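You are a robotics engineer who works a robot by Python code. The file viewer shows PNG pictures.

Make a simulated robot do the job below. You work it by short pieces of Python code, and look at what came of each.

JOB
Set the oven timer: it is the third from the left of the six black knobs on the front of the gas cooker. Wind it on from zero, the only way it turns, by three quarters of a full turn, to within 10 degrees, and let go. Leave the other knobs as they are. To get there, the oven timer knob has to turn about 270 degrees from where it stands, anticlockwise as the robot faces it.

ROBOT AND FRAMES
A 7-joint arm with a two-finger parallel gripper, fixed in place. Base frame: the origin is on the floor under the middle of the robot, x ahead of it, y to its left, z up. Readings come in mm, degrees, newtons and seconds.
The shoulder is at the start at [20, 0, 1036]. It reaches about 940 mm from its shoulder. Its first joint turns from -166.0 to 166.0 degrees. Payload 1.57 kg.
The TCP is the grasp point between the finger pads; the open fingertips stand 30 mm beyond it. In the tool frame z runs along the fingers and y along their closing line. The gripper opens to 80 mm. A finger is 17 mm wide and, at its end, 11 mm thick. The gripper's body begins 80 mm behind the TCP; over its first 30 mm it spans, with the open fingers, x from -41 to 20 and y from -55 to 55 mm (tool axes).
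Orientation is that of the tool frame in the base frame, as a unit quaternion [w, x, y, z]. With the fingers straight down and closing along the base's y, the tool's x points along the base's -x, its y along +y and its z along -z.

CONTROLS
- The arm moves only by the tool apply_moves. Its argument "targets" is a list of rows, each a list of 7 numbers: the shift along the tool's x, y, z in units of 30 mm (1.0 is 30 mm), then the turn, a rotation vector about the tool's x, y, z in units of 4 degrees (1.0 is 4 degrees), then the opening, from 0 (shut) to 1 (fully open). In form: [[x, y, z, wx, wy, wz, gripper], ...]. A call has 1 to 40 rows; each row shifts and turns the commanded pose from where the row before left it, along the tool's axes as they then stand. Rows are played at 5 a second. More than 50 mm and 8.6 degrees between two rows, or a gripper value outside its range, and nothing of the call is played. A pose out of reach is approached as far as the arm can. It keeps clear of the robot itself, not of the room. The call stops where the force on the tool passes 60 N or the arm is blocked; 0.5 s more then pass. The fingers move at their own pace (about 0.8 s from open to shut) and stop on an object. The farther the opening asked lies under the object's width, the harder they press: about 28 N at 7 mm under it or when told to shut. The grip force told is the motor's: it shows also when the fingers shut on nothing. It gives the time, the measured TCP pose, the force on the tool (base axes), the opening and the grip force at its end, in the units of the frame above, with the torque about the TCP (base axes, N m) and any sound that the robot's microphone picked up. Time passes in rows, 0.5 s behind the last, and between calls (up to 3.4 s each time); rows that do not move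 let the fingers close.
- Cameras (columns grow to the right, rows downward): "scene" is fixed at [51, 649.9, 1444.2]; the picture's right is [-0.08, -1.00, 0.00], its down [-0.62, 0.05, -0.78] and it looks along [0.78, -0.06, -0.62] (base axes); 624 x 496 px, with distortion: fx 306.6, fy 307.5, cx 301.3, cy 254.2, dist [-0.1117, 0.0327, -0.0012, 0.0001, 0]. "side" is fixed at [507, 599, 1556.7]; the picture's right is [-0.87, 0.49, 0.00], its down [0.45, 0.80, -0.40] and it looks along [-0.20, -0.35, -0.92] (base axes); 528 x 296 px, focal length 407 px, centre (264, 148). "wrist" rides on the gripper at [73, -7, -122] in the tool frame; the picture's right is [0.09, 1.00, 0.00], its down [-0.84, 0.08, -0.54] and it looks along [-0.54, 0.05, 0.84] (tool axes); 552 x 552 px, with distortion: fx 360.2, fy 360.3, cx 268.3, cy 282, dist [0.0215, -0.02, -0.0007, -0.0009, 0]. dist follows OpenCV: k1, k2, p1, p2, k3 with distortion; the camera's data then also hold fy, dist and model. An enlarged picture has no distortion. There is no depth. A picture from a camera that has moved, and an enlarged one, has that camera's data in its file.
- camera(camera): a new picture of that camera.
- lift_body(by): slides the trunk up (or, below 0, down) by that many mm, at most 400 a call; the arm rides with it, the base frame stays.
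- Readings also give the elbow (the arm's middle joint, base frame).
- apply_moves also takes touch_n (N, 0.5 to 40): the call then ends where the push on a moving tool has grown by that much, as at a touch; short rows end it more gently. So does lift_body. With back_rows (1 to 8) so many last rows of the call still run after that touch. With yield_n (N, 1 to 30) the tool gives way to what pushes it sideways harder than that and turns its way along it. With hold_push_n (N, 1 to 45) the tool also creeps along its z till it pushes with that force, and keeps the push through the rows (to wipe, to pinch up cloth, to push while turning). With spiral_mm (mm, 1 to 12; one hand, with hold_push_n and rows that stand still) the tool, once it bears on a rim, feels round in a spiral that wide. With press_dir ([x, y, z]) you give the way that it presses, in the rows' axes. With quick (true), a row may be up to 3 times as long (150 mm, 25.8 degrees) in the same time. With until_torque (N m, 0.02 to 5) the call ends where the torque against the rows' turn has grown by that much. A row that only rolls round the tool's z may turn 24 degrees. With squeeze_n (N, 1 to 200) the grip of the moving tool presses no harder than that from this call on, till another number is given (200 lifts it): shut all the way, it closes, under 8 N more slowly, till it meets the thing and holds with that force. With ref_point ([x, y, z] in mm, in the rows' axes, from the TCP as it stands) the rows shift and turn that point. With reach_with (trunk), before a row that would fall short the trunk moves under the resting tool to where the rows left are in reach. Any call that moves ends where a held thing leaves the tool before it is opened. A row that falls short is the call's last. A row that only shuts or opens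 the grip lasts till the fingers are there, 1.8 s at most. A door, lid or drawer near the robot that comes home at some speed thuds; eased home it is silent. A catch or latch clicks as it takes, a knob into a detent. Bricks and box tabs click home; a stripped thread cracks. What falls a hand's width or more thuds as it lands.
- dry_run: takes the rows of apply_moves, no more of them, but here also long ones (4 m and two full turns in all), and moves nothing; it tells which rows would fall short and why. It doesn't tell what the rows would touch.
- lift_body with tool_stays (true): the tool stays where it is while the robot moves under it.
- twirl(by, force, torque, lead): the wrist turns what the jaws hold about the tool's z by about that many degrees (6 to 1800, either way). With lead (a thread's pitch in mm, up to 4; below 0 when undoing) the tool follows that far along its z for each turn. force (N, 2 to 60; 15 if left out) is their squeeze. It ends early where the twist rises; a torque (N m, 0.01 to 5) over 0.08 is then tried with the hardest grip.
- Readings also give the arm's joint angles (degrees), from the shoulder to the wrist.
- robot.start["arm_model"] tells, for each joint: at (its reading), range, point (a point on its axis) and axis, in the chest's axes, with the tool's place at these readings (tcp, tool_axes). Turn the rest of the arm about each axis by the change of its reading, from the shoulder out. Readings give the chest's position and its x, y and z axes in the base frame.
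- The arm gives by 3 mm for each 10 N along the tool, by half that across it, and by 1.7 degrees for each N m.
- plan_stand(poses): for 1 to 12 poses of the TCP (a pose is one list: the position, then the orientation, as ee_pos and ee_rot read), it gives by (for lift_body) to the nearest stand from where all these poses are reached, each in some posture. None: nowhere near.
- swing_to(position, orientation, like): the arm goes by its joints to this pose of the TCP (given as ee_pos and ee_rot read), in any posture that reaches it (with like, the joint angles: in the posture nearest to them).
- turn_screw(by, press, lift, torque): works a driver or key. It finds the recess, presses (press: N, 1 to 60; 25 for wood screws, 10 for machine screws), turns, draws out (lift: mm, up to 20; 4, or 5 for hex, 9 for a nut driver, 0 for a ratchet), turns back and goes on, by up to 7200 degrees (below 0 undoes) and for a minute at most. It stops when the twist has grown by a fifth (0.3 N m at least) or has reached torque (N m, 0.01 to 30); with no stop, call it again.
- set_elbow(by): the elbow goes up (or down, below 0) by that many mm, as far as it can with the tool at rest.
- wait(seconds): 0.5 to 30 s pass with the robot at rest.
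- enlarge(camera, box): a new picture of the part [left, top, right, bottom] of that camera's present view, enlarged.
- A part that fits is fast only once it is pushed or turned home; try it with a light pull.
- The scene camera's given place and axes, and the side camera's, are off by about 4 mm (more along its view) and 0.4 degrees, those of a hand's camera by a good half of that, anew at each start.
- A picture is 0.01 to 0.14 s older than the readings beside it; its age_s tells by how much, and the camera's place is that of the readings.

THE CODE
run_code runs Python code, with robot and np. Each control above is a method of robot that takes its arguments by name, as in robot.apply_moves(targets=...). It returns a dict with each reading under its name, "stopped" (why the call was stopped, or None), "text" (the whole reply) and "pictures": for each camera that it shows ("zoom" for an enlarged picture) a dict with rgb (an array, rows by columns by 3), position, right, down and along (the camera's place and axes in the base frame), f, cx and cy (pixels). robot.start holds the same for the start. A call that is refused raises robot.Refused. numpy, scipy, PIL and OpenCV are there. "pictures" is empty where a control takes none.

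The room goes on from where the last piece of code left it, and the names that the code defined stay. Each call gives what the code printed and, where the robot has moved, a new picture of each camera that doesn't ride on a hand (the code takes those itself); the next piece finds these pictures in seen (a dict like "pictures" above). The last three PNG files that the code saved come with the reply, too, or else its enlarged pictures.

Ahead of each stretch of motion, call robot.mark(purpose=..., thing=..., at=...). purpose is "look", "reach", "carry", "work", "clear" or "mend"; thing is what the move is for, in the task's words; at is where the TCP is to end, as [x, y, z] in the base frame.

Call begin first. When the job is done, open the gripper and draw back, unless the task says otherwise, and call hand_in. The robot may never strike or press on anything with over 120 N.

Request:
begin()

```text
The code runs in /workdir/runs/start0.
time_s: 0.0
ee_pos: [206.1, 362.0, 1003.2]
ee_rot: [0.0, 0.0, 1.0, 0.001]
force: [0.2, -0.6, -0.6]
moment: [0.02, 0.0, 0.02]
grip_width: 80.1
grasp_force: 0.0
joint angles: [-64.6, 9.1, -2.0, 113.4, 0.4, 57.5, 62.4]
elbow: [59.2, 84.0, 1385.7]
trunk travel left (down, up): [-51.0, 64.0]
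chest position: [-0.1, -0.2, 1036.3]
chest axes: [[1.0, 0.0, 0.0], [0.0, 1.0, 0.0], [0.0, 0.0, 1.0]]
at 0 s; pictures: scene, side
```

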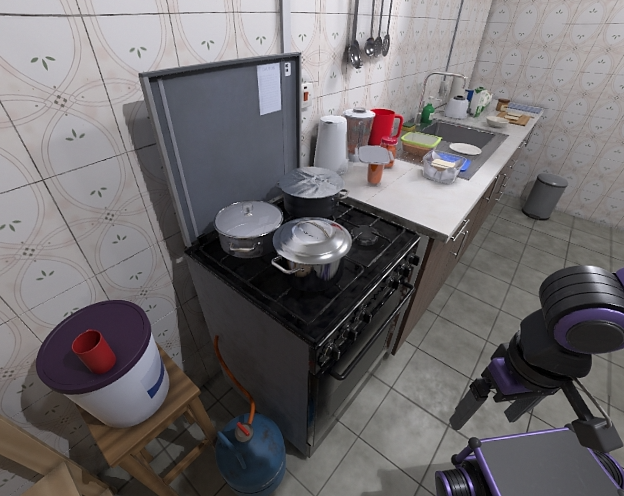

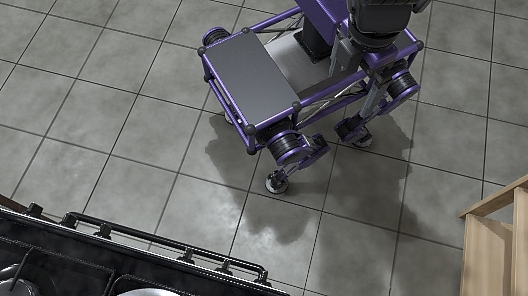

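```python
print(robot.start.keys())
print(robot.start['arm_model'])
from PIL import Image
a=robot.enlarge(camera='scene',box=[300,230,440,390])
b=robot.enlarge(camera='side',box=[0,180,290,296])
c=robot.camera(camera='wrist')
for n,r in (('a',a),('b',b),('c',c)):
    for k,p in r['pictures'].items():
        print(n,k,{kk:vv for kk,vv in p.items() if kk!='rgb'},p['rgb'].shape)
        Image.fromarray(p['rgb']).save(f'{n}.png')
```

```text
dict_keys(['stopped', 'text', 'time_s', 'ee_pos', 'ee_rot', 'force', 'moment', 'grip_width', 'grasp_force', 'joint angles', 'elbow', 'trunk travel left (down, up)', 'chest position', 'chest axes', 'pictures', 'arm_model'])
{'at': [-64.58, 9.11, -1.99, 113.42, 0.38, 57.47, 62.4], 'range': [[-164.0, 164.0], [-84.0, 118.0], [-147.0, 147.0], [2.0, 147.0], [-164.0, 164.0], [-115.0, 115.0], [-172.0, 172.0]], 'point': [[20.0, 0.0, -150.0], [20.0, 0.0, 0.0], [27.3, 15.4, 106.6], [60.9, 83.0, 349.8], [113.3, 184.0, 319.9], [206.3, 361.9, 191.9], [206.3, 361.9, 121.9]], 'axis': [[0.0, 0.0, -1.0], [-0.9032, 0.4293, 0.0], [0.068, 0.1431, 0.9874], [-0.8879, 0.46, -0.0055], [0.3904, 0.7473, -0.5377], [-0.8863, 0.4631, 0.0001], [0.0, 0.0002, -1.0]], 'slides': [False, False, False, False, False, False, False], 'tcp': [206.3, 361.9, -33.1], 'tool_axes': [[-1.0, -0.0003, 0.0], [-0.0003, 1.0, 0.0002], [0.0, 0.0002, -1.0]]}
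a zoom {'position': array([  51. ,  649.9, 1444.2]), 'right': array([-0.0781, -0.9969,  0.    ]), 'down': array([-0.6212,  0.0486, -0.7821]), 'along': array([ 0.7797, -0.061 , -0.6231]), 'f': 915.1, 'cx': 97.5, 'cy': 73.4, 'age_s': 0.061} (497, 624, 3)
b zoom {'position': array([ 507. ,  599. , 1556.7]), 'right': array([-0.8731,  0.4875,  0.    ]), 'down': array([ 0.4468,  0.8002, -0.4001]), 'along': array([-0.195 , -0.3493, -0.9165]), 'f': 740.3, 'cx': 480.7, 'cy': 26.5, 'age_s': 0.059} (296, 528, 3)
c wrist {'position': array([ 132.6,  356. , 1124.2]), 'right': array([-9.170e-02,  9.958e-01,  8.000e-04]), 'down': array([0.8366, 0.0766, 0.5425]), 'along': array([ 0.5402,  0.0504, -0.8401]), 'f': 360.2, 'cx': 268.3, 'cy': 282.0, 'fy': 360.3, 'dist': array([ 0.0215, -0.02  , -0.0007, -0.0009,  0.    ]), 'model': 'radial', 'age_s': 0.018} (552, 552, 3)
at 0 s; pictures: a.png, b.png, c.png
```

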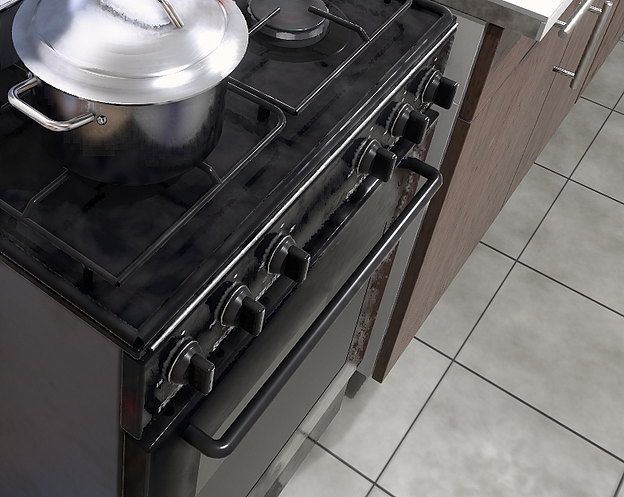

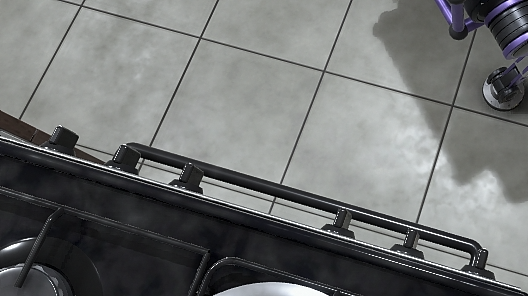

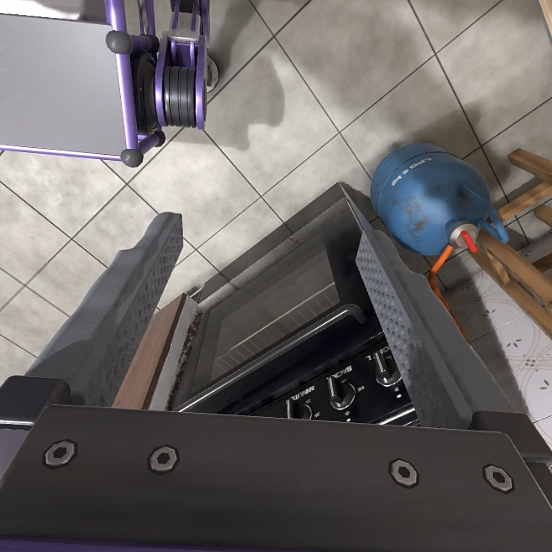

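```python
Z={}
def zoom(name,cam,box):
    r=robot.enlarge(camera=cam,box=box)
    p=r['pictures']['zoom']; Z[name]=p
    Image.fromarray(p['rgb']).save(f'{name}.png')
    print(name,{kk:vv for kk,vv in p.items() if kk!='rgb'},p['rgb'].shape)
    return p
Z['a']=a['pictures']['zoom'];Z['b']=b['pictures']['zoom']
zoom('s1','scene',[310,295,400,367])
zoom('d1','side',[170,235,275,294])
zoom('w1','wrist',[275,325,415,465])
```

```text
s1 {'position': array([  51. ,  649.9, 1444.2]), 'right': array([-0.0781, -0.9969,  0.    ]), 'down': array([-0.6212,  0.0486, -0.7821]), 'along': array([ 0.7797, -0.061 , -0.6231]), 'f': 2033.9, 'cx': -53.4, 'cy': -270.6, 'age_s': 0.061} (497, 624, 3)
d1 {'position': array([ 507. ,  599. , 1556.7]), 'right': array([-0.8731,  0.4875,  0.    ]), 'down': array([ 0.4468,  0.8002, -0.4001]), 'along': array([-0.195 , -0.3493, -0.9165]), 'f': 2040.0, 'cx': 472.2, 'cy': -436.5, 'age_s': 0.059} (296, 528, 3)
w1 {'position': array([ 132.6,  356. , 1124.2]), 'right': array([-9.170e-02,  9.958e-01,  8.000e-04]), 'down': array([0.8366, 0.0766, 0.5425]), 'along': array([ 0.5402,  0.0504, -0.8401]), 'f': 1423.2, 'cx': -26.5, 'cy': -169.1, 'age_s': 0.018} (552, 552, 3)
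at 0 s; pictures: s1.png, d1.png, w1.png
```

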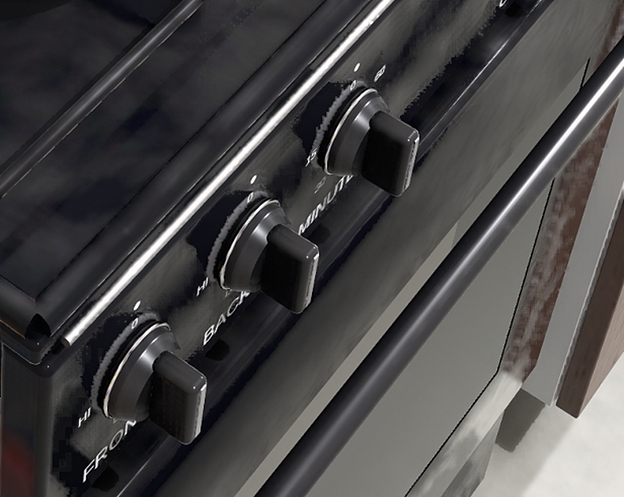

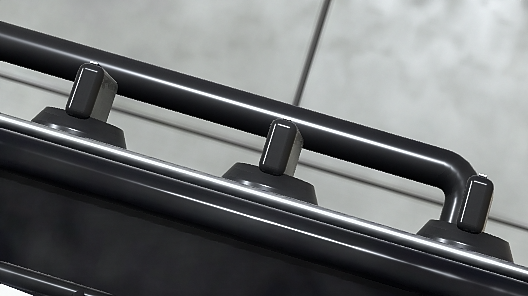

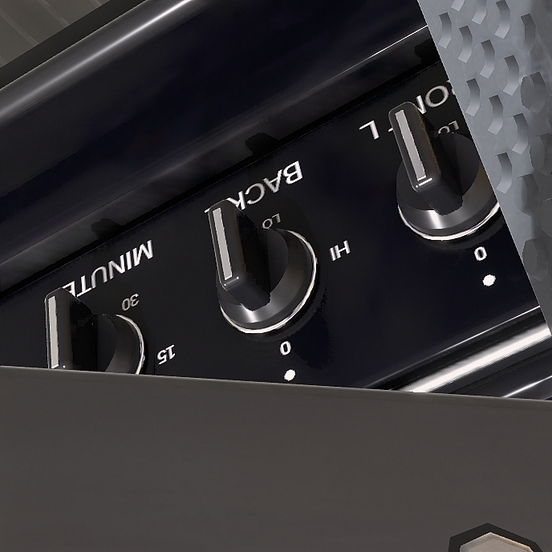

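```python
import cv2
def ray(p,u,v):
    if 'dist' in p:
        K=np.array([[p['f'],0,p['cx']],[0,p.get('fy',p['f']),p['cy']],[0,0,1]])
        x,y=cv2.undistortPoints(np.array([[[u,v]]],float),K,np.array(p['dist']))[0,0]
    else:
        x,y=(u-p['cx'])/p['f'],(v-p['cy'])/p['f']
    d=x*p['right']+y*p['down']+p['along']
    return np.array(p['position'],float),d/np.linalg.norm(d)
def tri(*rs):
    A=np.zeros((3,3));B=np.zeros(3)
    for o,d in rs:
        M=np.eye(3)-np.outer(d,d);A+=M;B+=M@o
    X=np.linalg.solve(A,B)
    return X,[round(float(np.linalg.norm(np.cross(X-o,d))),1) for o,d in rs]
def proj(p,X):
    q=np.array(X,float)-p['position']
    return np.array([p['cx']+p['f']*(q@p['right'])/(q@p['along']),p['cy']+p['f']*(q@p['down'])/(q@p['along'])])
np.set_printoptions(precision=3,suppress=True)
R_=lambda n,u,v:ray(Z[n],u,v)
print('k3 top',tri(R_('s1',414,135),R_('d1',92,67)))
print('k2 top',tri(R_('s1',314,252),R_('d1',284,124)),tri(R_('s1',314,252),R_('d1',284,124),R_('w1',231,287)))
print('k1 top',tri(R_('s1',202,380),R_('d1',481,180)),tri(R_('s1',202,380),R_('d1',481,180),R_('w1',425,188)))
print('dot2',tri(R_('s1',253,180),R_('w1',290,375)))
print('dot1',tri(R_('s1',137,306),R_('w1',489,280)))
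for ua,ub in [((211,367),(482,251)),((262,309),(413,231)),((308,256),(346,211)),((395,156),(192,165)),((427,119),(126,146)),((457,84),(61,127))]:
    print(tri(R_('a',*ua),R_('b',*ub)))
print('k2 stripe top/bot',tri(R_('s1',316,261),R_('w1',228,277)),tri(R_('s1',307,303),R_('w1',218,208)))
print('k1 stripe top/bot',tri(R_('s1',204,391),R_('w1',422,178)),tri(R_('s1',197,435),R_('w1',400,111)))
print('k3 stripe top/bot',tri(R_('s1',416,143),R_('w1',57,361)),tri(R_('s1',405,187),R_('w1',53,295)))
```

```text
k3 top (array([563.908, 423.403, 817.786]), [1.0, 1.0])
k2 top (array([513.172, 474.302, 815.664]), [1.2, 1.2]) (array([512.885, 474.722, 809.673]), [3.8, 2.6, 5.0])
k1 top (array([461.726, 525.464, 816.095]), [1.7, 1.7]) (array([460.611, 526.328, 810.463]), [4.1, 3.2, 5.5])
dot2 (array([535.137, 497.182, 825.996]), [4.6, 4.6])
dot1 (array([481.595, 549.419, 826.941]), [4.5, 4.5])
(array([463.518, 525.384, 812.242]), [2.3, 2.3])
(array([513.11 , 475.19 , 815.188]), [1.0, 1.0])
(array([561.419, 425.761, 820.626]), [0.4, 0.4])
(array([676.543, 309.62 , 822.623]), [0.8, 0.8])
(array([728.231, 258.316, 821.849]), [0.8, 0.8])
(array([779.421, 207.123, 823.21 ]), [1.1, 1.1])
k2 stripe top/bot (array([512.245, 475.298, 805.322]), [4.0, 4.0]) (array([512.705, 475.701, 776.203]), [5.4, 5.4])
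k1 stripe top/bot (array([458.772, 527.421, 806.912]), [4.1, 4.1]) (array([458.968, 527.679, 777.62 ]), [4.8, 4.8])
k3 stripe top/bot (array([566.19 , 423.23 , 802.976]), [5.2, 5.2]) (array([567.172, 423.247, 773.701]), [5.5, 5.5])
at 0 s; pictures: none, as the robot has not moved
```

```python
from scipy.spatial.transform import Rotation as Rot
from scipy.optimize import least_squares
AM=robot.start['arm_model']
chest=np.array(robot.start['chest position'])
def fk(q,chest=chest,pts=False):
    R=np.eye(3);t=np.zeros(3);P=[]
    for i in range(7):
        ax=np.array(AM['axis'][i]);ax/=np.linalg.norm(ax);pt=np.array(AM['point'][i])
        P.append(R@pt+t+chest)
        Ri=Rot.from_rotvec(ax*np.radians(q[i]-AM['at'][i])).as_matrix()
        t=t+R@(pt-Ri@pt);R=R@Ri
    T=np.array(AM['tool_axes']).T
    out=(R@np.array(AM['tcp'])+t+chest,R@T)
    return out+(P,) if pts else out
def q2R(q): return Rot.from_quat([q[1],q[2],q[3],q[0]]).as_matrix()
def R2q(R):
    x,y,z,w=Rot.from_matrix(R).as_quat();return [float(w),float(x),float(y),float(z)]
n=np.array([1,1,0])/2**.5
up=np.array([0,0,1.])
Rup=np.column_stack([up,np.cross(n,up),n])
K=np.array([564,423,797.])
def ik(p,R,q3,q0):
    def f(x):
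        q=np.r_[x[:2],q3,x[2:]]
        pp,RR=fk(q)
        return np.r_[pp-p,300*Rot.from_matrix(RR@R.T).as_rotvec()]
    s=least_squares(f,np.r_[q0[:2],q0[3:]])
    return np.r_[s.x[:2],q3,s.x[2:]],s.cost
for d in (15,90):
  for q3 in (-40,-20,-10,0,10,20,40):
    q,c_=ik(K-d*n,Rup,q3,np.array([-34,60,0,100,0,-70,170.]))
    print(d,q3,q.round(1),round(c_,3),fk(q,pts=True)[2][3].round())
print('handle L',tri(R_('a',220,450),R_('b',473,246)),'handle R',tri(R_('a',436,178),R_('b',133,149)))
zoom('g','scene',[440,330,624,476])
zoom('w2','wrist',[130,170,410,450])
```

```text
15 -40 [-67.5  80.8 -40.  100.   11.7 -78.8 218.1] 0.0 [ 179.  323. 1067.]
15 -20 [-51.1  71.6 -20.  100.   -0.4 -80.6 199. ] 0.0 [ 251.  266. 1118.]
15 -10 [-42.6  69.4 -10.  100.   -5.9 -80.2 190.4] 0.0 [ 281.  232. 1130.]
15 0 [-34.1  68.7   0.  100.  -11.1 -79.  182.2] 0.0 [ 309.  195. 1133.]
15 10 [-25.6  69.4  10.  100.  -16.1 -77.  174. ] 0.0 [ 333.  156. 1130.]
15 20 [-17.1  71.6  20.  100.  -21.  -74.3 165.7] 0.0 [ 353.  115. 1118.]
15 40 [ -0.7  80.8  40.  100.  -30.3 -66.1 147.7] 0.0 [ 379.   27. 1066.]
90 -40 [-71.   80.6 -40.  113.8  14.  -89.9 220.8] 0.0 [ 159.  332. 1068.]
90 -20 [-51.5  69.7 -20.  113.8  -0.7 -92.5 198.7] 0.0 [ 247.  266. 1130.]
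90 -10 [-41.7  67.2 -10.  113.8  -7.1 -91.9 189.1] 0.0 [ 282.  225. 1143.]
90 0 [-32.   66.4   0.  113.8 -13.  -90.3 179.9] 0.0 [ 312.  182. 1147.]
90 10 [-22.2  67.2  10.  113.8 -18.7 -87.7 171. ] 0.0 [ 338.  136. 1143.]
90 20 [-12.4  69.7  20.  113.8 -24.1 -84.2 162. ] 0.0 [ 358.   87. 1130.]
90 40 [  7.   80.6  40.  113.8 -34.3 -73.2 142.3] 0.0 [ 380.  -21. 1068.]
handle L (array([462.651, 505.241, 686.332]), [4.7, 4.7]) handle R (array([757.918, 210.216, 703.075]), [1.4, 1.4])
g {'position': array([  51. ,  649.9, 1444.2]), 'right': array([-0.078, -0.997,  0.   ]), 'down': array([-0.621,  0.049, -0.782]), 'along': array([ 0.78 , -0.061, -0.623]), 'f': 893.3, 'cx': -416.4, 'cy': -222.4, 'age_s': 0.061} (497, 624, 3)
w2 {'position': array([ 132.6,  356. , 1124.2]), 'right': array([-0.092,  0.996,  0.001]), 'down': array([0.837, 0.077, 0.542]), 'along': array([ 0.54,  0.05, -0.84]), 'f': 712.1, 'cx': 272.3, 'cy': 220.8, 'age_s': 0.018} (552, 552, 3)
at 0 s; pictures: g.png, w2.png
```

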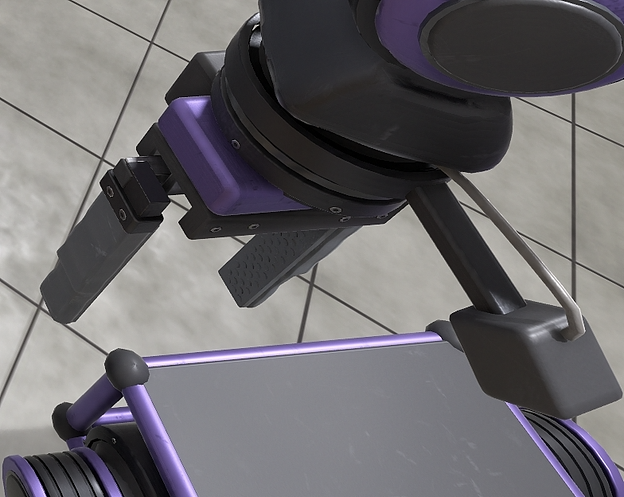

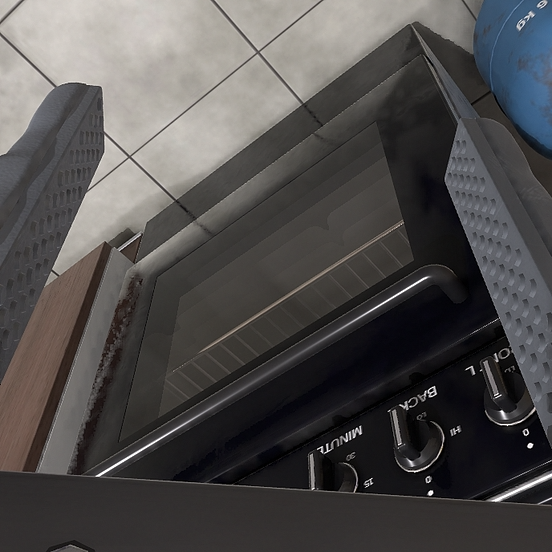

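```python
q0=np.array(robot.start['joint angles'])
pre=K-85*n
q1,_=ik(pre,Rup,25,np.array([-34,60,0,100,0,-70,170.]))
print(q1,pre)
for s in np.linspace(0,1,11):
    p,R,P=fk(q0+(q1-q0)*s,pts=True)
    tip=p+30*R[:,2];cam=p+R@np.array([90,-7,-130])
    print(round(s,1),p.round(),'tip gap',round((K-tip)@n),'cam',cam.round(),round((K-cam)@n),'elbow',P[3].round())
def rows_path(p0,R0,poses,grips):
    rows=[];p,R=np.array(p0,float),R0
    for (pp,RR),g in zip(poses,grips):
        rows.append([*(R.T@(pp-p)/30),*(np.degrees(Rot.from_matrix(R.T@RR).as_rotvec())/4),g]);p,R=pp,RR
    return [[float(v) for v in r] for r in rows]
def line(p0,R0,p1,R1,N,g0,g1,ease=True):
    s=np.arange(1,N+1)/N
    if ease: s=0.5*s+0.5*(3*s**2-2*s**3)
    rv=Rot.from_matrix(R0.T@R1).as_rotvec()
    return rows_path(p0,R0,[(p0+(p1-p0)*t,R0@Rot.from_rotvec(rv*t).as_matrix()) for t in s],[g0+(g1-g0)*t for t in s])
p0=np.array(robot.start['ee_pos']);R0=q2R(robot.start['ee_rot'])
print(np.degrees(Rot.from_matrix(R0.T@Rup).as_rotvec()))
rows=line(p0,R0,pre,Rup,25,1,0.5)
print(robot.dry_run(targets=rows)['text'])
```

```text
[ -7.9    71.605  25.    112.983 -26.445 -81.413 157.713] [503.896 362.896 797.   ]
0.0 [ 206.  362. 1003.] tip gap 296 cam [ 116.  355. 1133.] 365 elbow [  61.   83. 1386.]
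0.1 [256. 390. 960.] tip gap 237 cam [ 155.  387. 1082.] 315 elbow [  87.  111. 1374.]
0.2 [302. 412. 920.] tip gap 185 cam [ 195.  411. 1036.] 269 elbow [ 118.  134. 1358.]
0.3 [343. 428. 882.] tip gap 141 cam [234. 428. 996.] 230 elbow [ 152.  150. 1338.]
0.4 [379. 439. 849.] tip gap 104 cam [270. 437. 964.] 198 elbow [ 188.  158. 1314.]
0.5 [409. 444. 822.] tip gap 76 cam [303. 437. 940.] 175 elbow [ 225.  159. 1288.]
0.6 [434. 444. 802.] tip gap 55 cam [333. 426. 922.] 161 elbow [ 261.  153. 1258.]
0.7 [456. 438. 790.] tip gap 41 cam [359. 405. 911.] 157 elbow [ 295.  139. 1226.]
0.8 [474. 423. 786.] tip gap 36 cam [381. 373. 904.] 165 elbow [ 324.  119. 1192.]
0.9 [491. 398. 789.] tip gap 40 cam [398. 329. 897.] 184 elbow [ 348.   93. 1156.]
1.0 [504. 363. 797.] tip gap 55 cam [407. 276. 887.] 215 elbow [ 366.   63. 1119.]
[-100.765   41.655  100.848]
every row is in reach
at 0 s; pictures: scene, side
```

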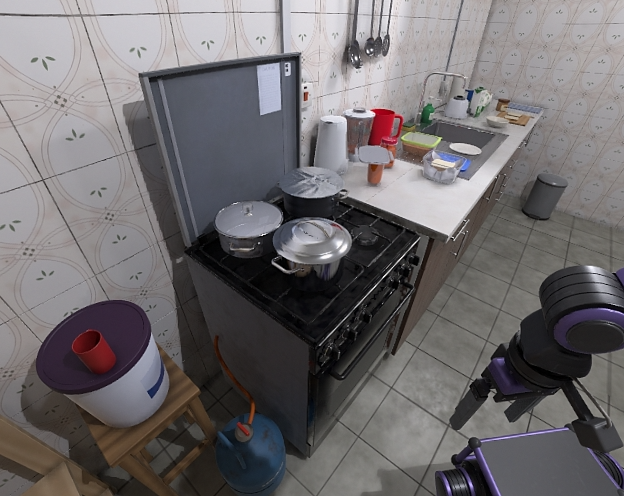

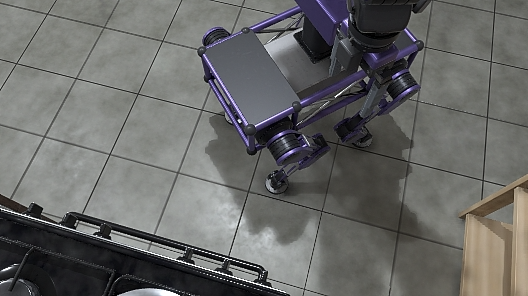

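```python
full=rows+[[0,0,70/30,0,0,0,0.4]]+[[0,0,0,0,0,-23/4,0.0]]*12
r=robot.dry_run(targets=full);print({k:v for k,v in r.items() if k!='pictures'})
```

```text
{'stopped': None, 'text': 'would fall short: row 34, 35, 36, 37, 38 (row 34: joint 5, 7 at its end (1 is at the shoulder); short by 1.0 mm and 16.0 degrees; another posture of the arm reaches the last pose; with reach_with the robot looks for a place from which the rows are in reach)', 'would fall short': 'row 34, 35, 36, 37, 38 (row 34: joint 5, 7 at its end (1 is at the shoulder); short by 1.0 mm and 16.0 degrees; another posture of the arm reaches the last pose; with reach_with the robot looks for a place from which the rows are in reach)'}
at 0 s; pictures: scene, side
```

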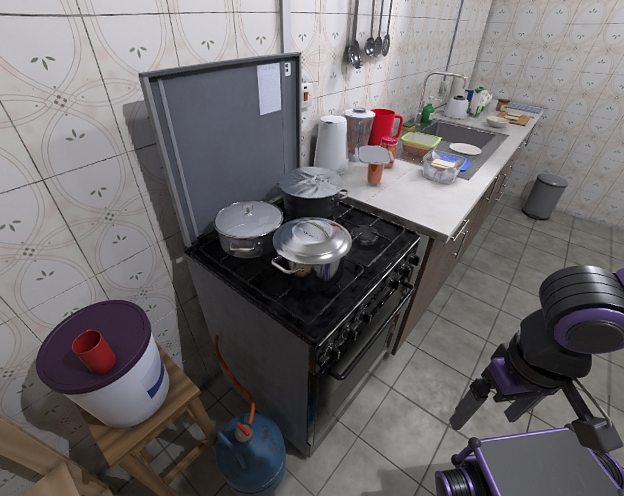

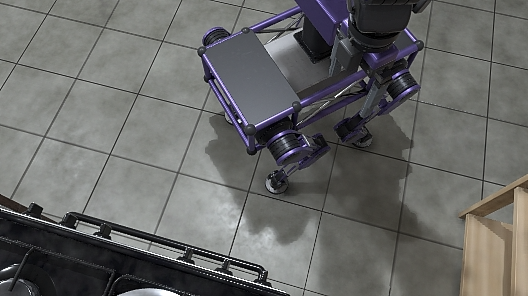

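```python
for dd in (85,100,110):
    pre=K-dd*n
    q1,_=ik(pre,Rup,25,np.array([-34,60,0,100,0,-70,170.]))
    gaps=[]
    for s in np.linspace(0,1,41):
        p,R,P=fk(q0+(q1-q0)*s,pts=True)
        gaps.append(min((K-(p+R@np.array([x,y,30])))@n for x in (-9,9) for y in (-51,51)))
    print(dd,q1,min(gaps),np.argmin(gaps)/40)
```

```text
85 [ -7.9    71.605  25.    112.983 -26.445 -81.413 157.713] 13.435181065181862 0.725
100 [ -6.712  71.53   25.    115.518 -27.372 -83.159 156.747] 24.383901486596688 0.7
110 [ -5.885  71.537  25.    117.165 -28.053 -84.291 156.055] 31.664789266210867 0.675
at 0 s; pictures: none, as the robot has not moved
```

```python
pre=K-120*n
q1,_=ik(pre,Rup,22,np.array([-34,60,0,100,0,-70,170.]))
print(q1)
robot.mark(purpose='reach',thing='oven timer knob',at=[float(v) for v in (K-15*n)])
r=robot.swing_to(position=[float(v) for v in pre],orientation=R2q(Rup),like=[float(v) for v in q1])
print(r['text'])
c=robot.camera(camera='wrist');Z['W1']=c['pictures']['wrist'];Image.fromarray(Z['W1']['rgb']).save('W1.png')
print(c['text'])
S1=r
```

```text
[ -8.136  70.313  22.    118.778 -27.126 -86.933 158.228]
time_s: 3.8
ee_pos: [480.0, 338.9, 796.6]
ee_rot: [-0.27, 0.653, 0.27, 0.653]
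force: [-0.1, -0.5, 0.3]
moment: [0.03, 0.01, -0.01]
grip_width: 80.1
grasp_force: 0.0
joint angles: [-6.6, 70.9, 23.5, 118.8, -27.9, -86.0, 156.8]
elbow: [363.8, 55.1, 1121.6]
trunk travel left (down, up): [-51.0, 64.0]
chest position: [-0.1, -0.2, 1036.6]
chest axes: [[1.0, 0.0, 0.0], [0.0, 1.0, 0.0], [0.0, 0.0, 1.0]]
taken
at 4 s; pictures: scene, side, W1.png
```

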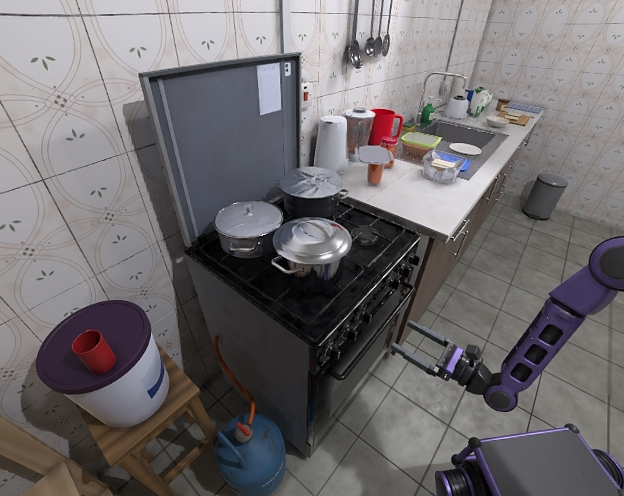

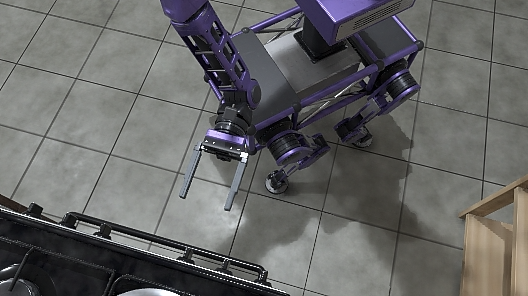

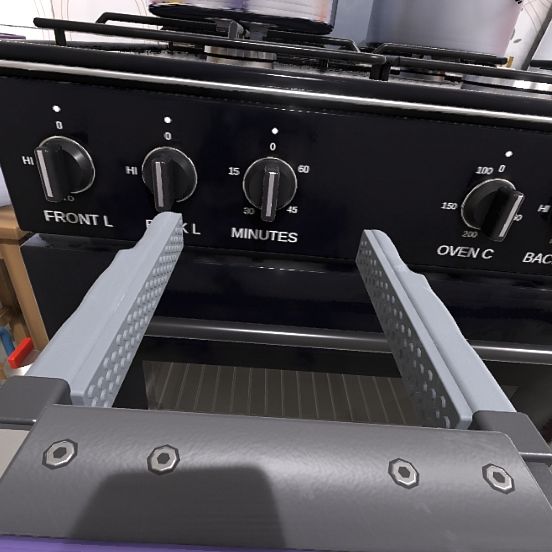

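```python
zoom('w3','wrist',[215,118,325,228])
zoom('w4','wrist',[112,108,222,218])
zoom('w5','wrist',[432,140,542,250])
```

```text
w3 {'position': array([388. , 258. , 868.8]), 'right': array([ 0.704, -0.704,  0.093]), 'down': array([-0.328, -0.439, -0.836]), 'along': array([ 0.629,  0.558, -0.54 ]), 'f': 1809.9, 'cx': 267.1, 'cy': 821.4, 'age_s': 0.041} (552, 552, 3)
w4 {'position': array([388. , 258. , 868.8]), 'right': array([ 0.704, -0.704,  0.093]), 'down': array([-0.328, -0.439, -0.836]), 'along': array([ 0.629,  0.558, -0.54 ]), 'f': 1815.4, 'cx': 783.7, 'cy': 872.1, 'age_s': 0.041} (552, 552, 3)
w5 {'position': array([388. , 258. , 868.8]), 'right': array([ 0.704, -0.704,  0.093]), 'down': array([-0.328, -0.439, -0.836]), 'along': array([ 0.629,  0.558, -0.54 ]), 'f': 1812.7, 'cx': -820.6, 'cy': 710.9, 'age_s': 0.041} (552, 552, 3)
at 4 s; pictures: w3.png, w4.png, w5.png
```

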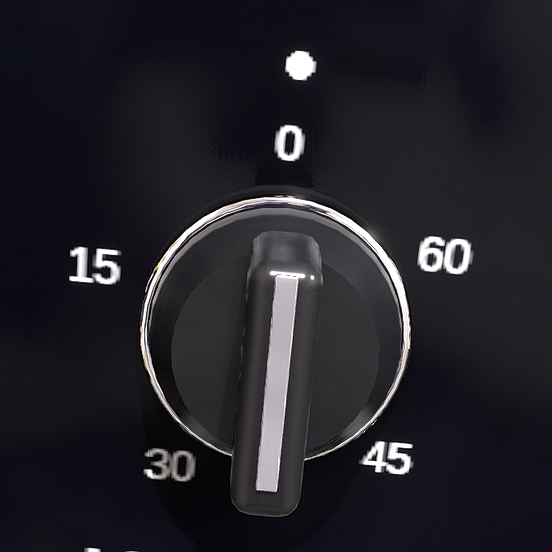

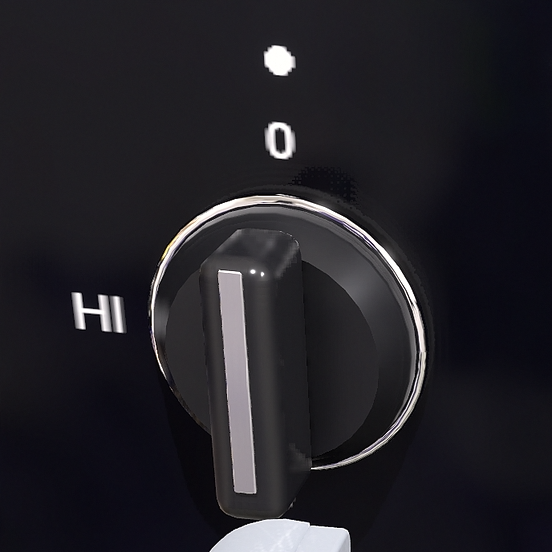

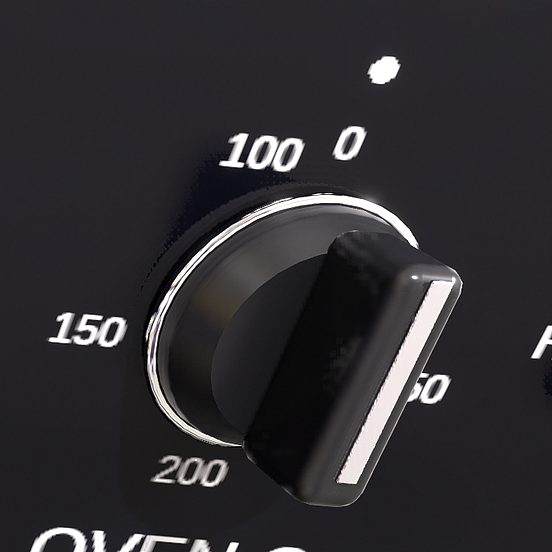

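```python
zoom('w6','wrist',[140,110,410,380])
zoom('d2','side',[135,180,285,270])
zoom('s2','scene',[340,290,440,370])
```

```text
w6 {'position': array([388. , 258. , 868.8]), 'right': array([ 0.704, -0.704,  0.093]), 'down': array([-0.328, -0.439, -0.836]), 'along': array([ 0.629,  0.558, -0.54 ]), 'f': 738.6, 'cx': 262.0, 'cy': 351.0, 'age_s': 0.041} (552, 552, 3)
d2 {'position': array([ 507. ,  599. , 1556.7]), 'right': array([-0.873,  0.487,  0.   ]), 'down': array([ 0.447,  0.8  , -0.4  ]), 'along': array([-0.195, -0.349, -0.916]), 'f': 1337.3, 'cx': 441.6, 'cy': -105.2, 'age_s': 0.082} (296, 528, 3)
s2 {'position': array([  51. ,  649.9, 1444.2]), 'right': array([-0.078, -0.997,  0.   ]), 'down': array([-0.621,  0.049, -0.782]), 'along': array([ 0.78 , -0.061, -0.623]), 'f': 1804.2, 'cx': -226.8, 'cy': -210.9, 'age_s': 0.084} (497, 624, 3)
at 4 s; pictures: w6.png, d2.png, s2.png
```

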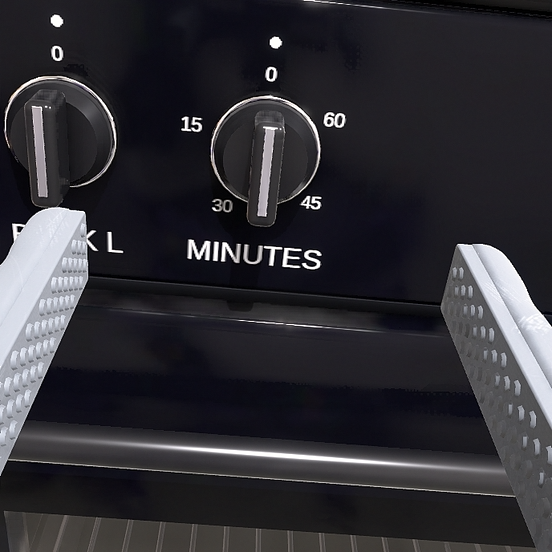

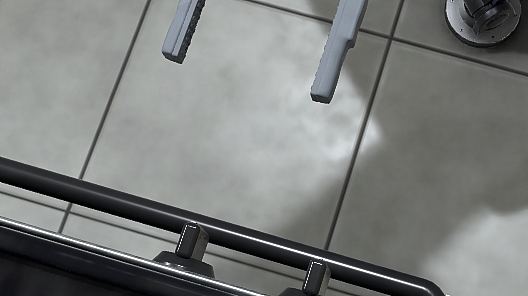

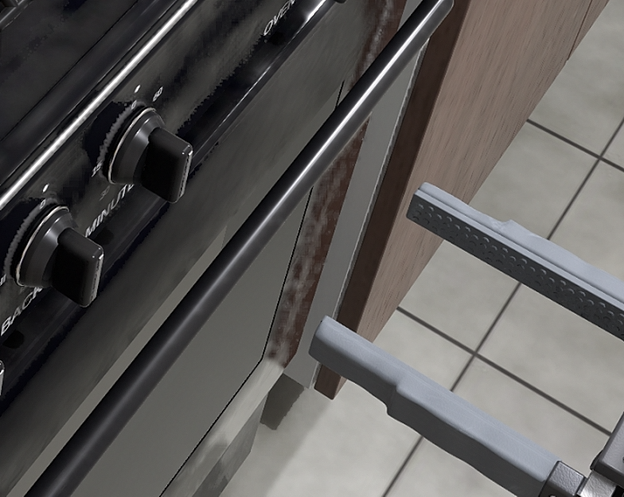

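```python
pT=np.array(S1['ee_pos']);RT=q2R(S1['ee_rot'])
print(RT)
zoom('w7','wrist',[5,98,115,208])
for nm in ('w6','d2','s2'):
    print(nm,[proj(Z[nm],pT+RT@np.array([x,y,30])).round(1) for y in (-40,40) for x in (8.5,-8.5)])
for lab,obs in {'k3top':[('w3',286,277),('w1',57,361)],'k3bot':[('w3',266,491),('w1',53,295)],'k2top':[('w4',229,271),('w1',228,277)],'k2bot':[('w4',245,493),('w1',218,208)],'dot2':[('w4',279,60),('w1',290,375)],
 'dot3s':[('w3',300,65),('s1',357,68)],'dot2s':[('w4',279,60),('s1',253,180)],'k3tops':[('w3',286,277),('s1',416,143)],'k3d':[('w3',287,266),('d1',92,66)]}.items():
    X,e=tri(*[R_(*o) for o in obs]);print(lab,X,e,'tool',RT.T@(X-pT))
zoom('w8','wrist',[140,190,232,282]);zoom('w9','wrist',[320,205,412,297])
```

```text
[[ 0.     0.706  0.708]
 [ 0.    -0.708  0.706]
 [ 1.     0.     0.   ]]
w7 {'position': array([388. , 258. , 868.8]), 'right': array([ 0.704, -0.704,  0.093]), 'down': array([-0.328, -0.439, -0.836]), 'along': array([ 0.629,  0.558, -0.54 ]), 'f': 1821.0, 'cx': 1320.7, 'cy': 922.6, 'age_s': 0.041} (552, 552, 3)
w6 [array([ 88.2, 204.3]), array([ 90.7, 274. ]), array([449.6, 236.2]), array([433. , 302.6])]
d2 [array([314.7,  98.3]), array([317.2, 105.8]), array([183.9,  61.4]), array([188.9,  69.6])]
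s2 [array([326. , 335.3]), array([318.3, 359.4]), array([411.6, 216.1]), array([403.1, 240.4])]
k3top [567.995 426.186 797.28 ] [1.1, 1.1] tool [  0.68    0.346 123.943]
k3bot [569.427 426.687 766.165] [0.4, 0.4] tool [-30.435   1.002 125.311]
k2top [513.73  478.546 798.934] [0.3, 0.3] tool [  2.334 -75.049 122.501]
k2bot [514.483 479.84  767.408] [0.3, 0.3] tool [-29.192 -75.432 123.948]
dot2 [536.445 500.919 819.768] [0.2, 0.2] tool [ 23.168 -74.847 154.383]
dot3s [590.637 443.313 823.033] [4.3, 4.3] tool [ 26.433   4.21  152.068]
dot2s [537.083 495.693 823.261] [4.4, 4.4] tool [ 26.661 -70.696 151.145]
k3tops [568.199 421.49  801.815] [4.0, 4.0] tool [  5.215   3.814 120.771]
k3d [563.766 419.374 802.114] [1.5, 1.5] tool [  5.514   2.182 116.138]
w8 {'position': array([388. , 258. , 868.8]), 'right': array([ 0.704, -0.704,  0.093]), 'down': array([-0.328, -0.439, -0.836]), 'along': array([ 0.629,  0.558, -0.54 ]), 'f': 2166.0, 'cx': 769.1, 'cy': 551.9, 'age_s': 0.041} (552, 552, 3)
w9 {'position': array([388. , 258. , 868.8]), 'right': array([ 0.704, -0.704,  0.093]), 'down': array([-0.328, -0.439, -0.836]), 'along': array([ 0.629,  0.558, -0.54 ]), 'f': 2166.0, 'cx': -310.8, 'cy': 461.9, 'age_s': 0.041} (552, 552, 3)
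at 4 s; pictures: w7.png, w8.png, w9.png
```

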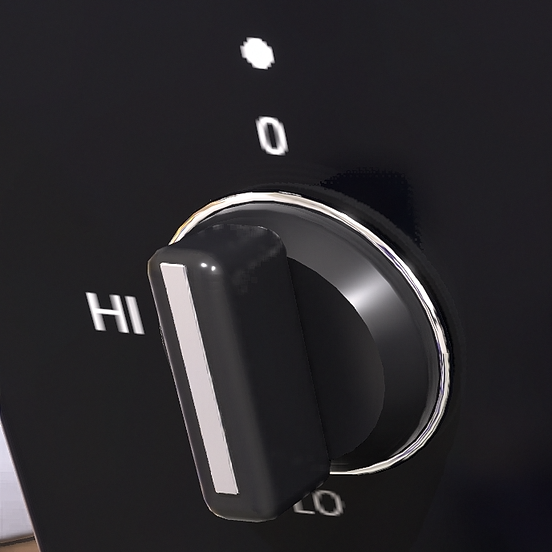

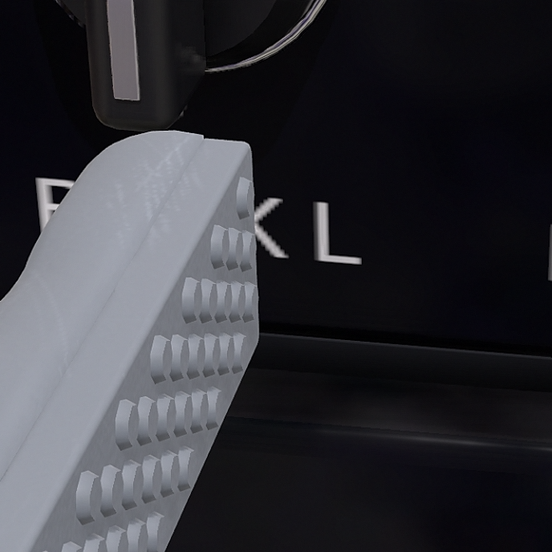

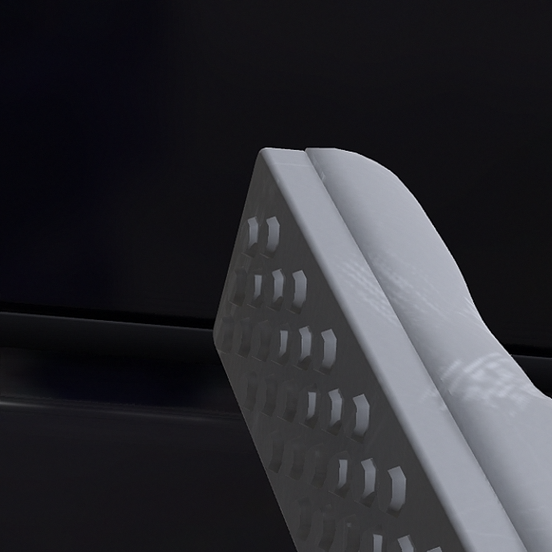

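```python
POSE={'w1':(p0,R0),'w2':(p0,R0)}
for k in ('w3','w4','w5','w6','w7','w8','w9'): POSE[k]=(pT,RT)
obs=[('w3','t3',286,277),('w3','b3',266,491),('w3','d3',300,65),
('w4','t2',229,271),('w4','b2',245,493),('w4','d2',279,60),
('w5','t4',440,281),('w5','b4',347,484),('w5','d4',384,69),
('w7','t1',172,264),('w7','b1',228,493),('w7','d1',257,52),
('w1','b3',53,295),('w1','t2',228,277),('w1','b2',218,208),('w1','t1',422,178),('w1','b1',400,111),('w1','d2',290,375),('w1','d1',489,280),
('s1','d3',357,68),('s1','d2',253,180),('s1','d1',137,306),('s1','t3',416,143),('s1','b3',405,187),('s1','t2',316,261),('s1','b2',307,303),('s1','t1',204,391),('s1','b1',197,435),
('d1','t3',94,63),('d1','t2',286,120),('d1','t1',483,176),
('w8','fLt',251,142),('w8','fLb',259,338),('w9','fRt',261,148),('w9','fRb',213,340),
('s2','fLt',336,319),('s2','fRt',416,192),('s2','fRb',407,217),('d2','fLt',311,93),('d2','fRt',178,56),('d2','fRb',182,64)]
def model(x):
    c=x[0:3];th=x[3];L=x[4];dz,dn=x[5:7];s={'1':x[7],'2':x[8],'3':0,'4':x[9]};tilt=x[13]
    nn=np.array([np.cos(th)*np.cos(tilt),np.sin(th)*np.cos(tilt),np.sin(tilt)]);rr=np.array([np.sin(th),-np.cos(th),0]);uu=np.cross(rr,nn)
    P={}
    for k,v in s.items():
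        P['t'+k]=c+v*rr+uu*L/2;P['b'+k]=c+v*rr-uu*L/2;P['d'+k]=c+v*rr+uu*dz+nn*dn
    for a_,sy in (('L',-1),('R',1)):
        for b_,sx in (('t',1),('b',-1)):
            P['f'+a_+b_]=pT+RT@np.array([sx*x[10],sy*x[11],x[12]])
    return P,nn,rr,uu
def cam(nm,x):
    p=dict(Z[nm]);i={'w':14,'s':20,'d':26}[nm[0]]
    B=np.column_stack([p['right'],p['down'],p['along']])
    B2=B@Rot.from_rotvec(np.radians(x[i+3:i+6])).as_matrix()
    p['position']=p['position']+B@x[i:i+3];p['right'],p['down'],p['along']=B2.T
    return p
def res(x):
    P=model(x)[0];r=[]
    for nm,k,u,v in obs: r+=list((proj(cam(nm,x),P[k])-[u,v])/(3 if k[0]=='f' else 1.5))
    r+=[(x[10]-8.3)/1,(x[11]-40.5)/1,(x[12]-30)/1.5]
    r+=list(x[14:17]/2)+list(x[17:20]/.22)+list(x[20:23]/[4,4,7])+list(x[23:26]/.4)+list(x[26:29]/[4,4,7])+list(x[29:32]/.4)
    return np.array(r)
x0=np.r_[568,426,783,np.pi/4,31,38,31,-150,-75,168,8.3,40.5,30,0,np.zeros(18)]
sol=least_squares(res,x0);x=sol.x
sd=np.sqrt(np.diag(np.linalg.inv(sol.jac.T@sol.jac)))
print(x,sd,sol.cost,np.degrees(x[[3,13]]),np.degrees(sd[[3,13]]))
print(res(x)[:2*len(obs)].reshape(-1,2).round(1).T)
print('tool',RT.T@(x[:3]-pT))
```

```text
[ 563.04   422.375  785.358    0.785   30.003   35.594   31.038 -148.746
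  -74.282  168.467    8.181   40.575   29.008   -0.002    0.837   -1.464
    1.588   -0.1     -0.451   -0.143   -2.342    1.675   -0.389   -0.533
    0.036   -0.002    1.625    0.86    -7.373   -0.12     0.226    0.098] [0.74  0.535 0.351 0.003 0.2   0.297 0.384 0.513 0.313 0.972 0.134 0.273
 0.776 0.008 0.372 0.703 0.888 0.116 0.104 0.072 2.887 3.01  3.547 0.213
 0.203 0.211 3.2   3.219 3.841 0.243 0.235 0.242] 22.52761525409522 [44.999 -0.121] [0.17  0.475]
[[-0.  -0.5  0.1  0.1  0.3 -0.7  1.4 -1.7  0.2  0.2 -0.3  0.5 -0.8  0.4
  -1.1  0.4 -0.3  0.   0.4 -0.5 -0.  -0.1  0.4  0.7  0.1  0.3 -0.3  0.1
  -0.1  0.1  0.   0.1  0.2  0.4  0.2 -2.   0.2  0.4 -0.4  0.   0.3]
 [-0.3 -0.3 -0.4  0.5 -0.3 -0.3  0.7 -0.5 -0.2  0.5 -0.2  0.4  0.8 -0.1
   0.3 -0.2 -0.  -0.4  0.1  0.2  0.5  0.8 -1.5  0.9 -2.1  1.5 -1.1  0.8
   0.4 -0.3  0.5 -0.2  0.6  0.1 -0.8 -1.2  1.1  0.5 -0.6 -0.5 -0.5]]
tool [-11.242  -0.456 117.744]
at 4 s; pictures: none, as the robot has not moved
```

```python
P,nn,rr,uu=model(x);KC=x[:3].copy();XC=x.copy()
def onplane(nm,u,v,depth,p=None):
    o,d=ray(cam(nm,XC),u,v);t=((KC+depth*nn-o)@nn)/(d@nn);X=o+t*d-KC
    return np.array([X@rr,X@uu])
for dep in (28,30):
    print('ring',dep,[onplane('w3',u,v,dep) for u,v in ((139,335),(413,330),(283,195),(320,454),(220,448))])
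for dep in (18,20,22):
    print('skirt top',dep,[onplane('w3',u,v,dep) for u,v in ((171,345),(379,355))],[onplane('w5',u,v,dep) for u,v in ((211,380),(244,440),(330,250))],[onplane('w7',u,v,dep) for u,v in ((385,370),(330,465),(287,250))])
print('bar',[onplane('w3',u,v,2) for u,v in ((241,380),(313,385),(288,259),(264,517))])
im=Z['w3']['rgb'].copy()
for dep,rad in ((29,21.5),(0,1)):
    for t in np.linspace(0,2*np.pi,60):
        u,v=proj(cam('w3',XC),KC+dep*nn+rad*(np.cos(t)*rr+np.sin(t)*uu));cv2.circle(im,(int(round(u)),int(round(v))),1,(0,255,0),-1)
Image.fromarray(im).save('ov.png')
im=Z['s1']['rgb'].copy()
for dep in (0,10,20):
    for t in np.linspace(-18,18,10):
        u,v=proj(cam('s1',XC),KC+dep*nn-5*rr+t*uu);cv2.circle(im,(int(round(u)),int(round(v))),1,(0,255,0),-1)
Image.fromarray(im[40:240,280:480]).resize((600,600),Image.LANCZOS).save('ov2.png')
G=KC-14*n
rows=line(pT,RT,G,Rup,8,1,0.35)
print(robot.dry_run(targets=rows+[[0,0,0,0,0,-23.5/4,0.0]]*12)['text'])
```

```text
ring 28 [array([-20.195,  -3.74 ]), array([20.379,  0.829]), array([-0.747, 18.483]), array([  8.676, -19.778]), array([ -6.801, -20.261])]
ring 30 [array([-20.296,  -4.395]), array([20.582,  0.208]), array([-0.702, 17.995]), array([  8.792, -20.553]), array([ -6.802, -21.04 ])]
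skirt top 18 [array([-15.022,  -1.494]), array([14.968, -0.15 ])] [array([154.504,  -7.93 ]), array([163.357, -16.88 ]), array([163.552,  12.901])] [array([-133.137,   -2.068]), array([-143.664,  -16.792]), array([-143.394,   13.257])]
skirt top 20 [array([-15.087,  -2.157]), array([15.138, -0.803])] [array([155.764,  -8.643]), array([164.686, -17.663]), array([164.882,  12.351])] [array([-134.125,   -2.735]), array([-144.734,  -17.575]), array([-144.462,   12.709])]
skirt top 22 [array([-15.151,  -2.82 ]), array([15.307, -1.455])] [array([157.023,  -9.356]), array([166.014, -18.446]), array([166.212,  11.8  ])] [array([-135.112,   -3.402]), array([-145.803,  -18.357]), array([-145.529,   12.161])]
bar [array([-4.69 , -0.147]), array([5.16 , 0.075]), array([ 0.105, 16.737]), array([  0.238, -19.836])]
every row is in reach
at 4 s; pictures: scene, side, ov.png, ov2.png
```

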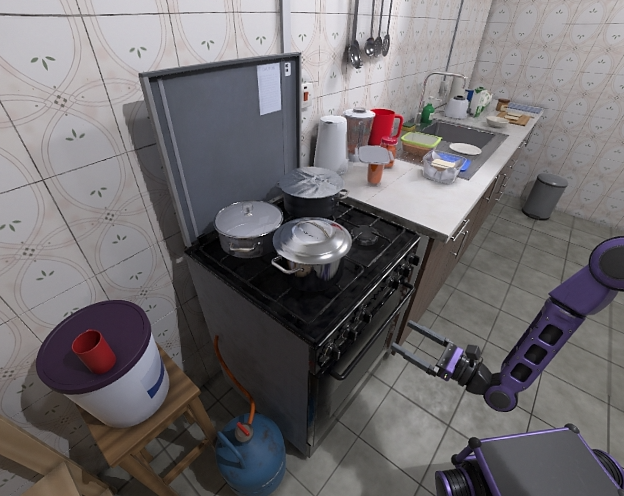

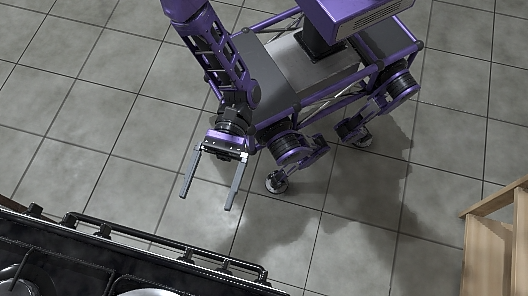

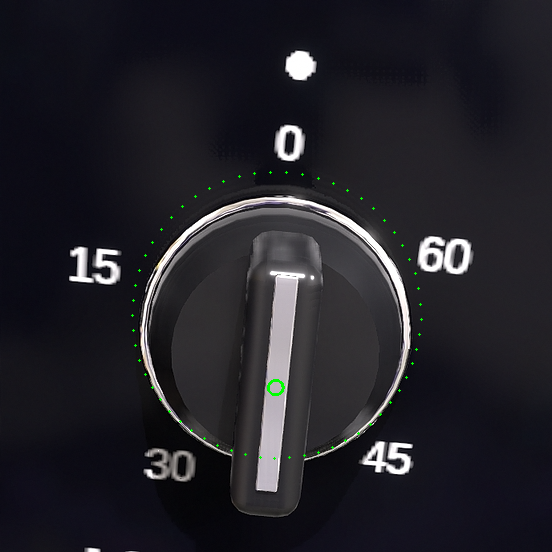

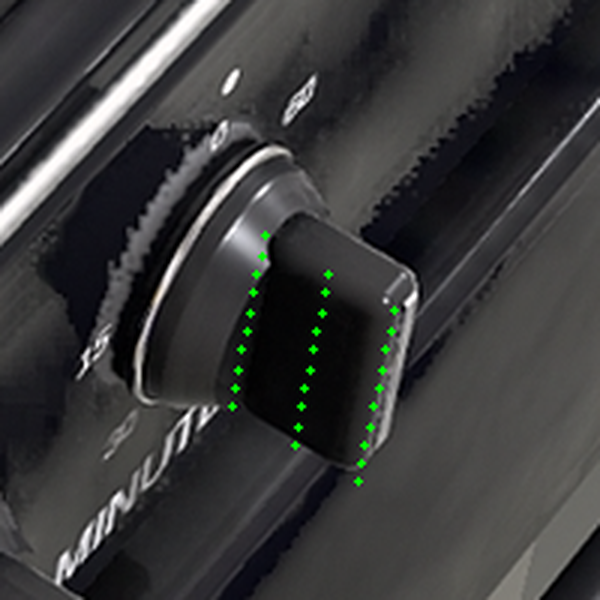

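```python
AX=KC-1.6*up
G=AX-15.5*n
rows=line(pT,RT,G,Rup,9,1,0.3)
for i,r_ in enumerate(rows): r_[6]=max(0.3,1-0.14*(i+1))
robot.mark(purpose='reach',thing='oven timer knob',at=[float(v) for v in G])
S2=robot.apply_moves(targets=rows);print(G,S2['text'])
zoom('x1','wrist',[190,160,350,320]);zoom('x2','side',[150,215,255,274]);zoom('x3','scene',[335,285,415,349])
```

```text
[552.08  411.415 783.758] time_s: 6.1
ee_pos: [551.9, 408.6, 785.3]
ee_rot: [-0.272, 0.653, 0.271, 0.653]
force: [-0.9, 0.0, -1.1]
moment: [0.05, 0.03, -0.02]
grip_width: 24.6
grasp_force: 0.0
joint angles: [-8.3, 77.3, 30.3, 99.2, -26.9, -71.1, 156.3]
elbow: [374.6, 68.1, 1085.6]
joints allow a turn about the tool's z of: [60.0, -360.0]
trunk travel left (down, up): [-51.0, 64.0]
chest position: [-0.1, -0.2, 1035.9]
chest axes: [[1.0, 0.0, 0.0], [0.0, 1.0, 0.0], [0.0, 0.0, 1.0]]
x1 {'position': array([460. , 329.5, 856. ]), 'right': array([ 0.705, -0.703,  0.092]), 'down': array([-0.328, -0.438, -0.837]), 'along': array([ 0.629,  0.56 , -0.539]), 'f': 1243.8, 'cx': 269.8, 'cy': 420.4, 'age_s': 0.031} (552, 552, 3)
x2 {'position': array([ 507. ,  599. , 1556.7]), 'right': array([-0.873,  0.487,  0.   ]), 'down': array([ 0.447,  0.8  , -0.4  ]), 'along': array([-0.195, -0.349, -0.916]), 'f': 2040.0, 'cx': 572.5, 'cy': -336.1, 'age_s': 0.105} (296, 528, 3)
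x3 {'position': array([  51. ,  649.9, 1444.2]), 'right': array([-0.078, -0.997,  0.   ]), 'down': array([-0.621,  0.049, -0.782]), 'along': array([ 0.78 , -0.061, -0.623]), 'f': 2295.2, 'cx': -251.6, 'cy': -230.6, 'age_s': 0.107} (497, 624, 3)
at 6 s; pictures: scene, side, x1.png, x2.png, x3.png
```

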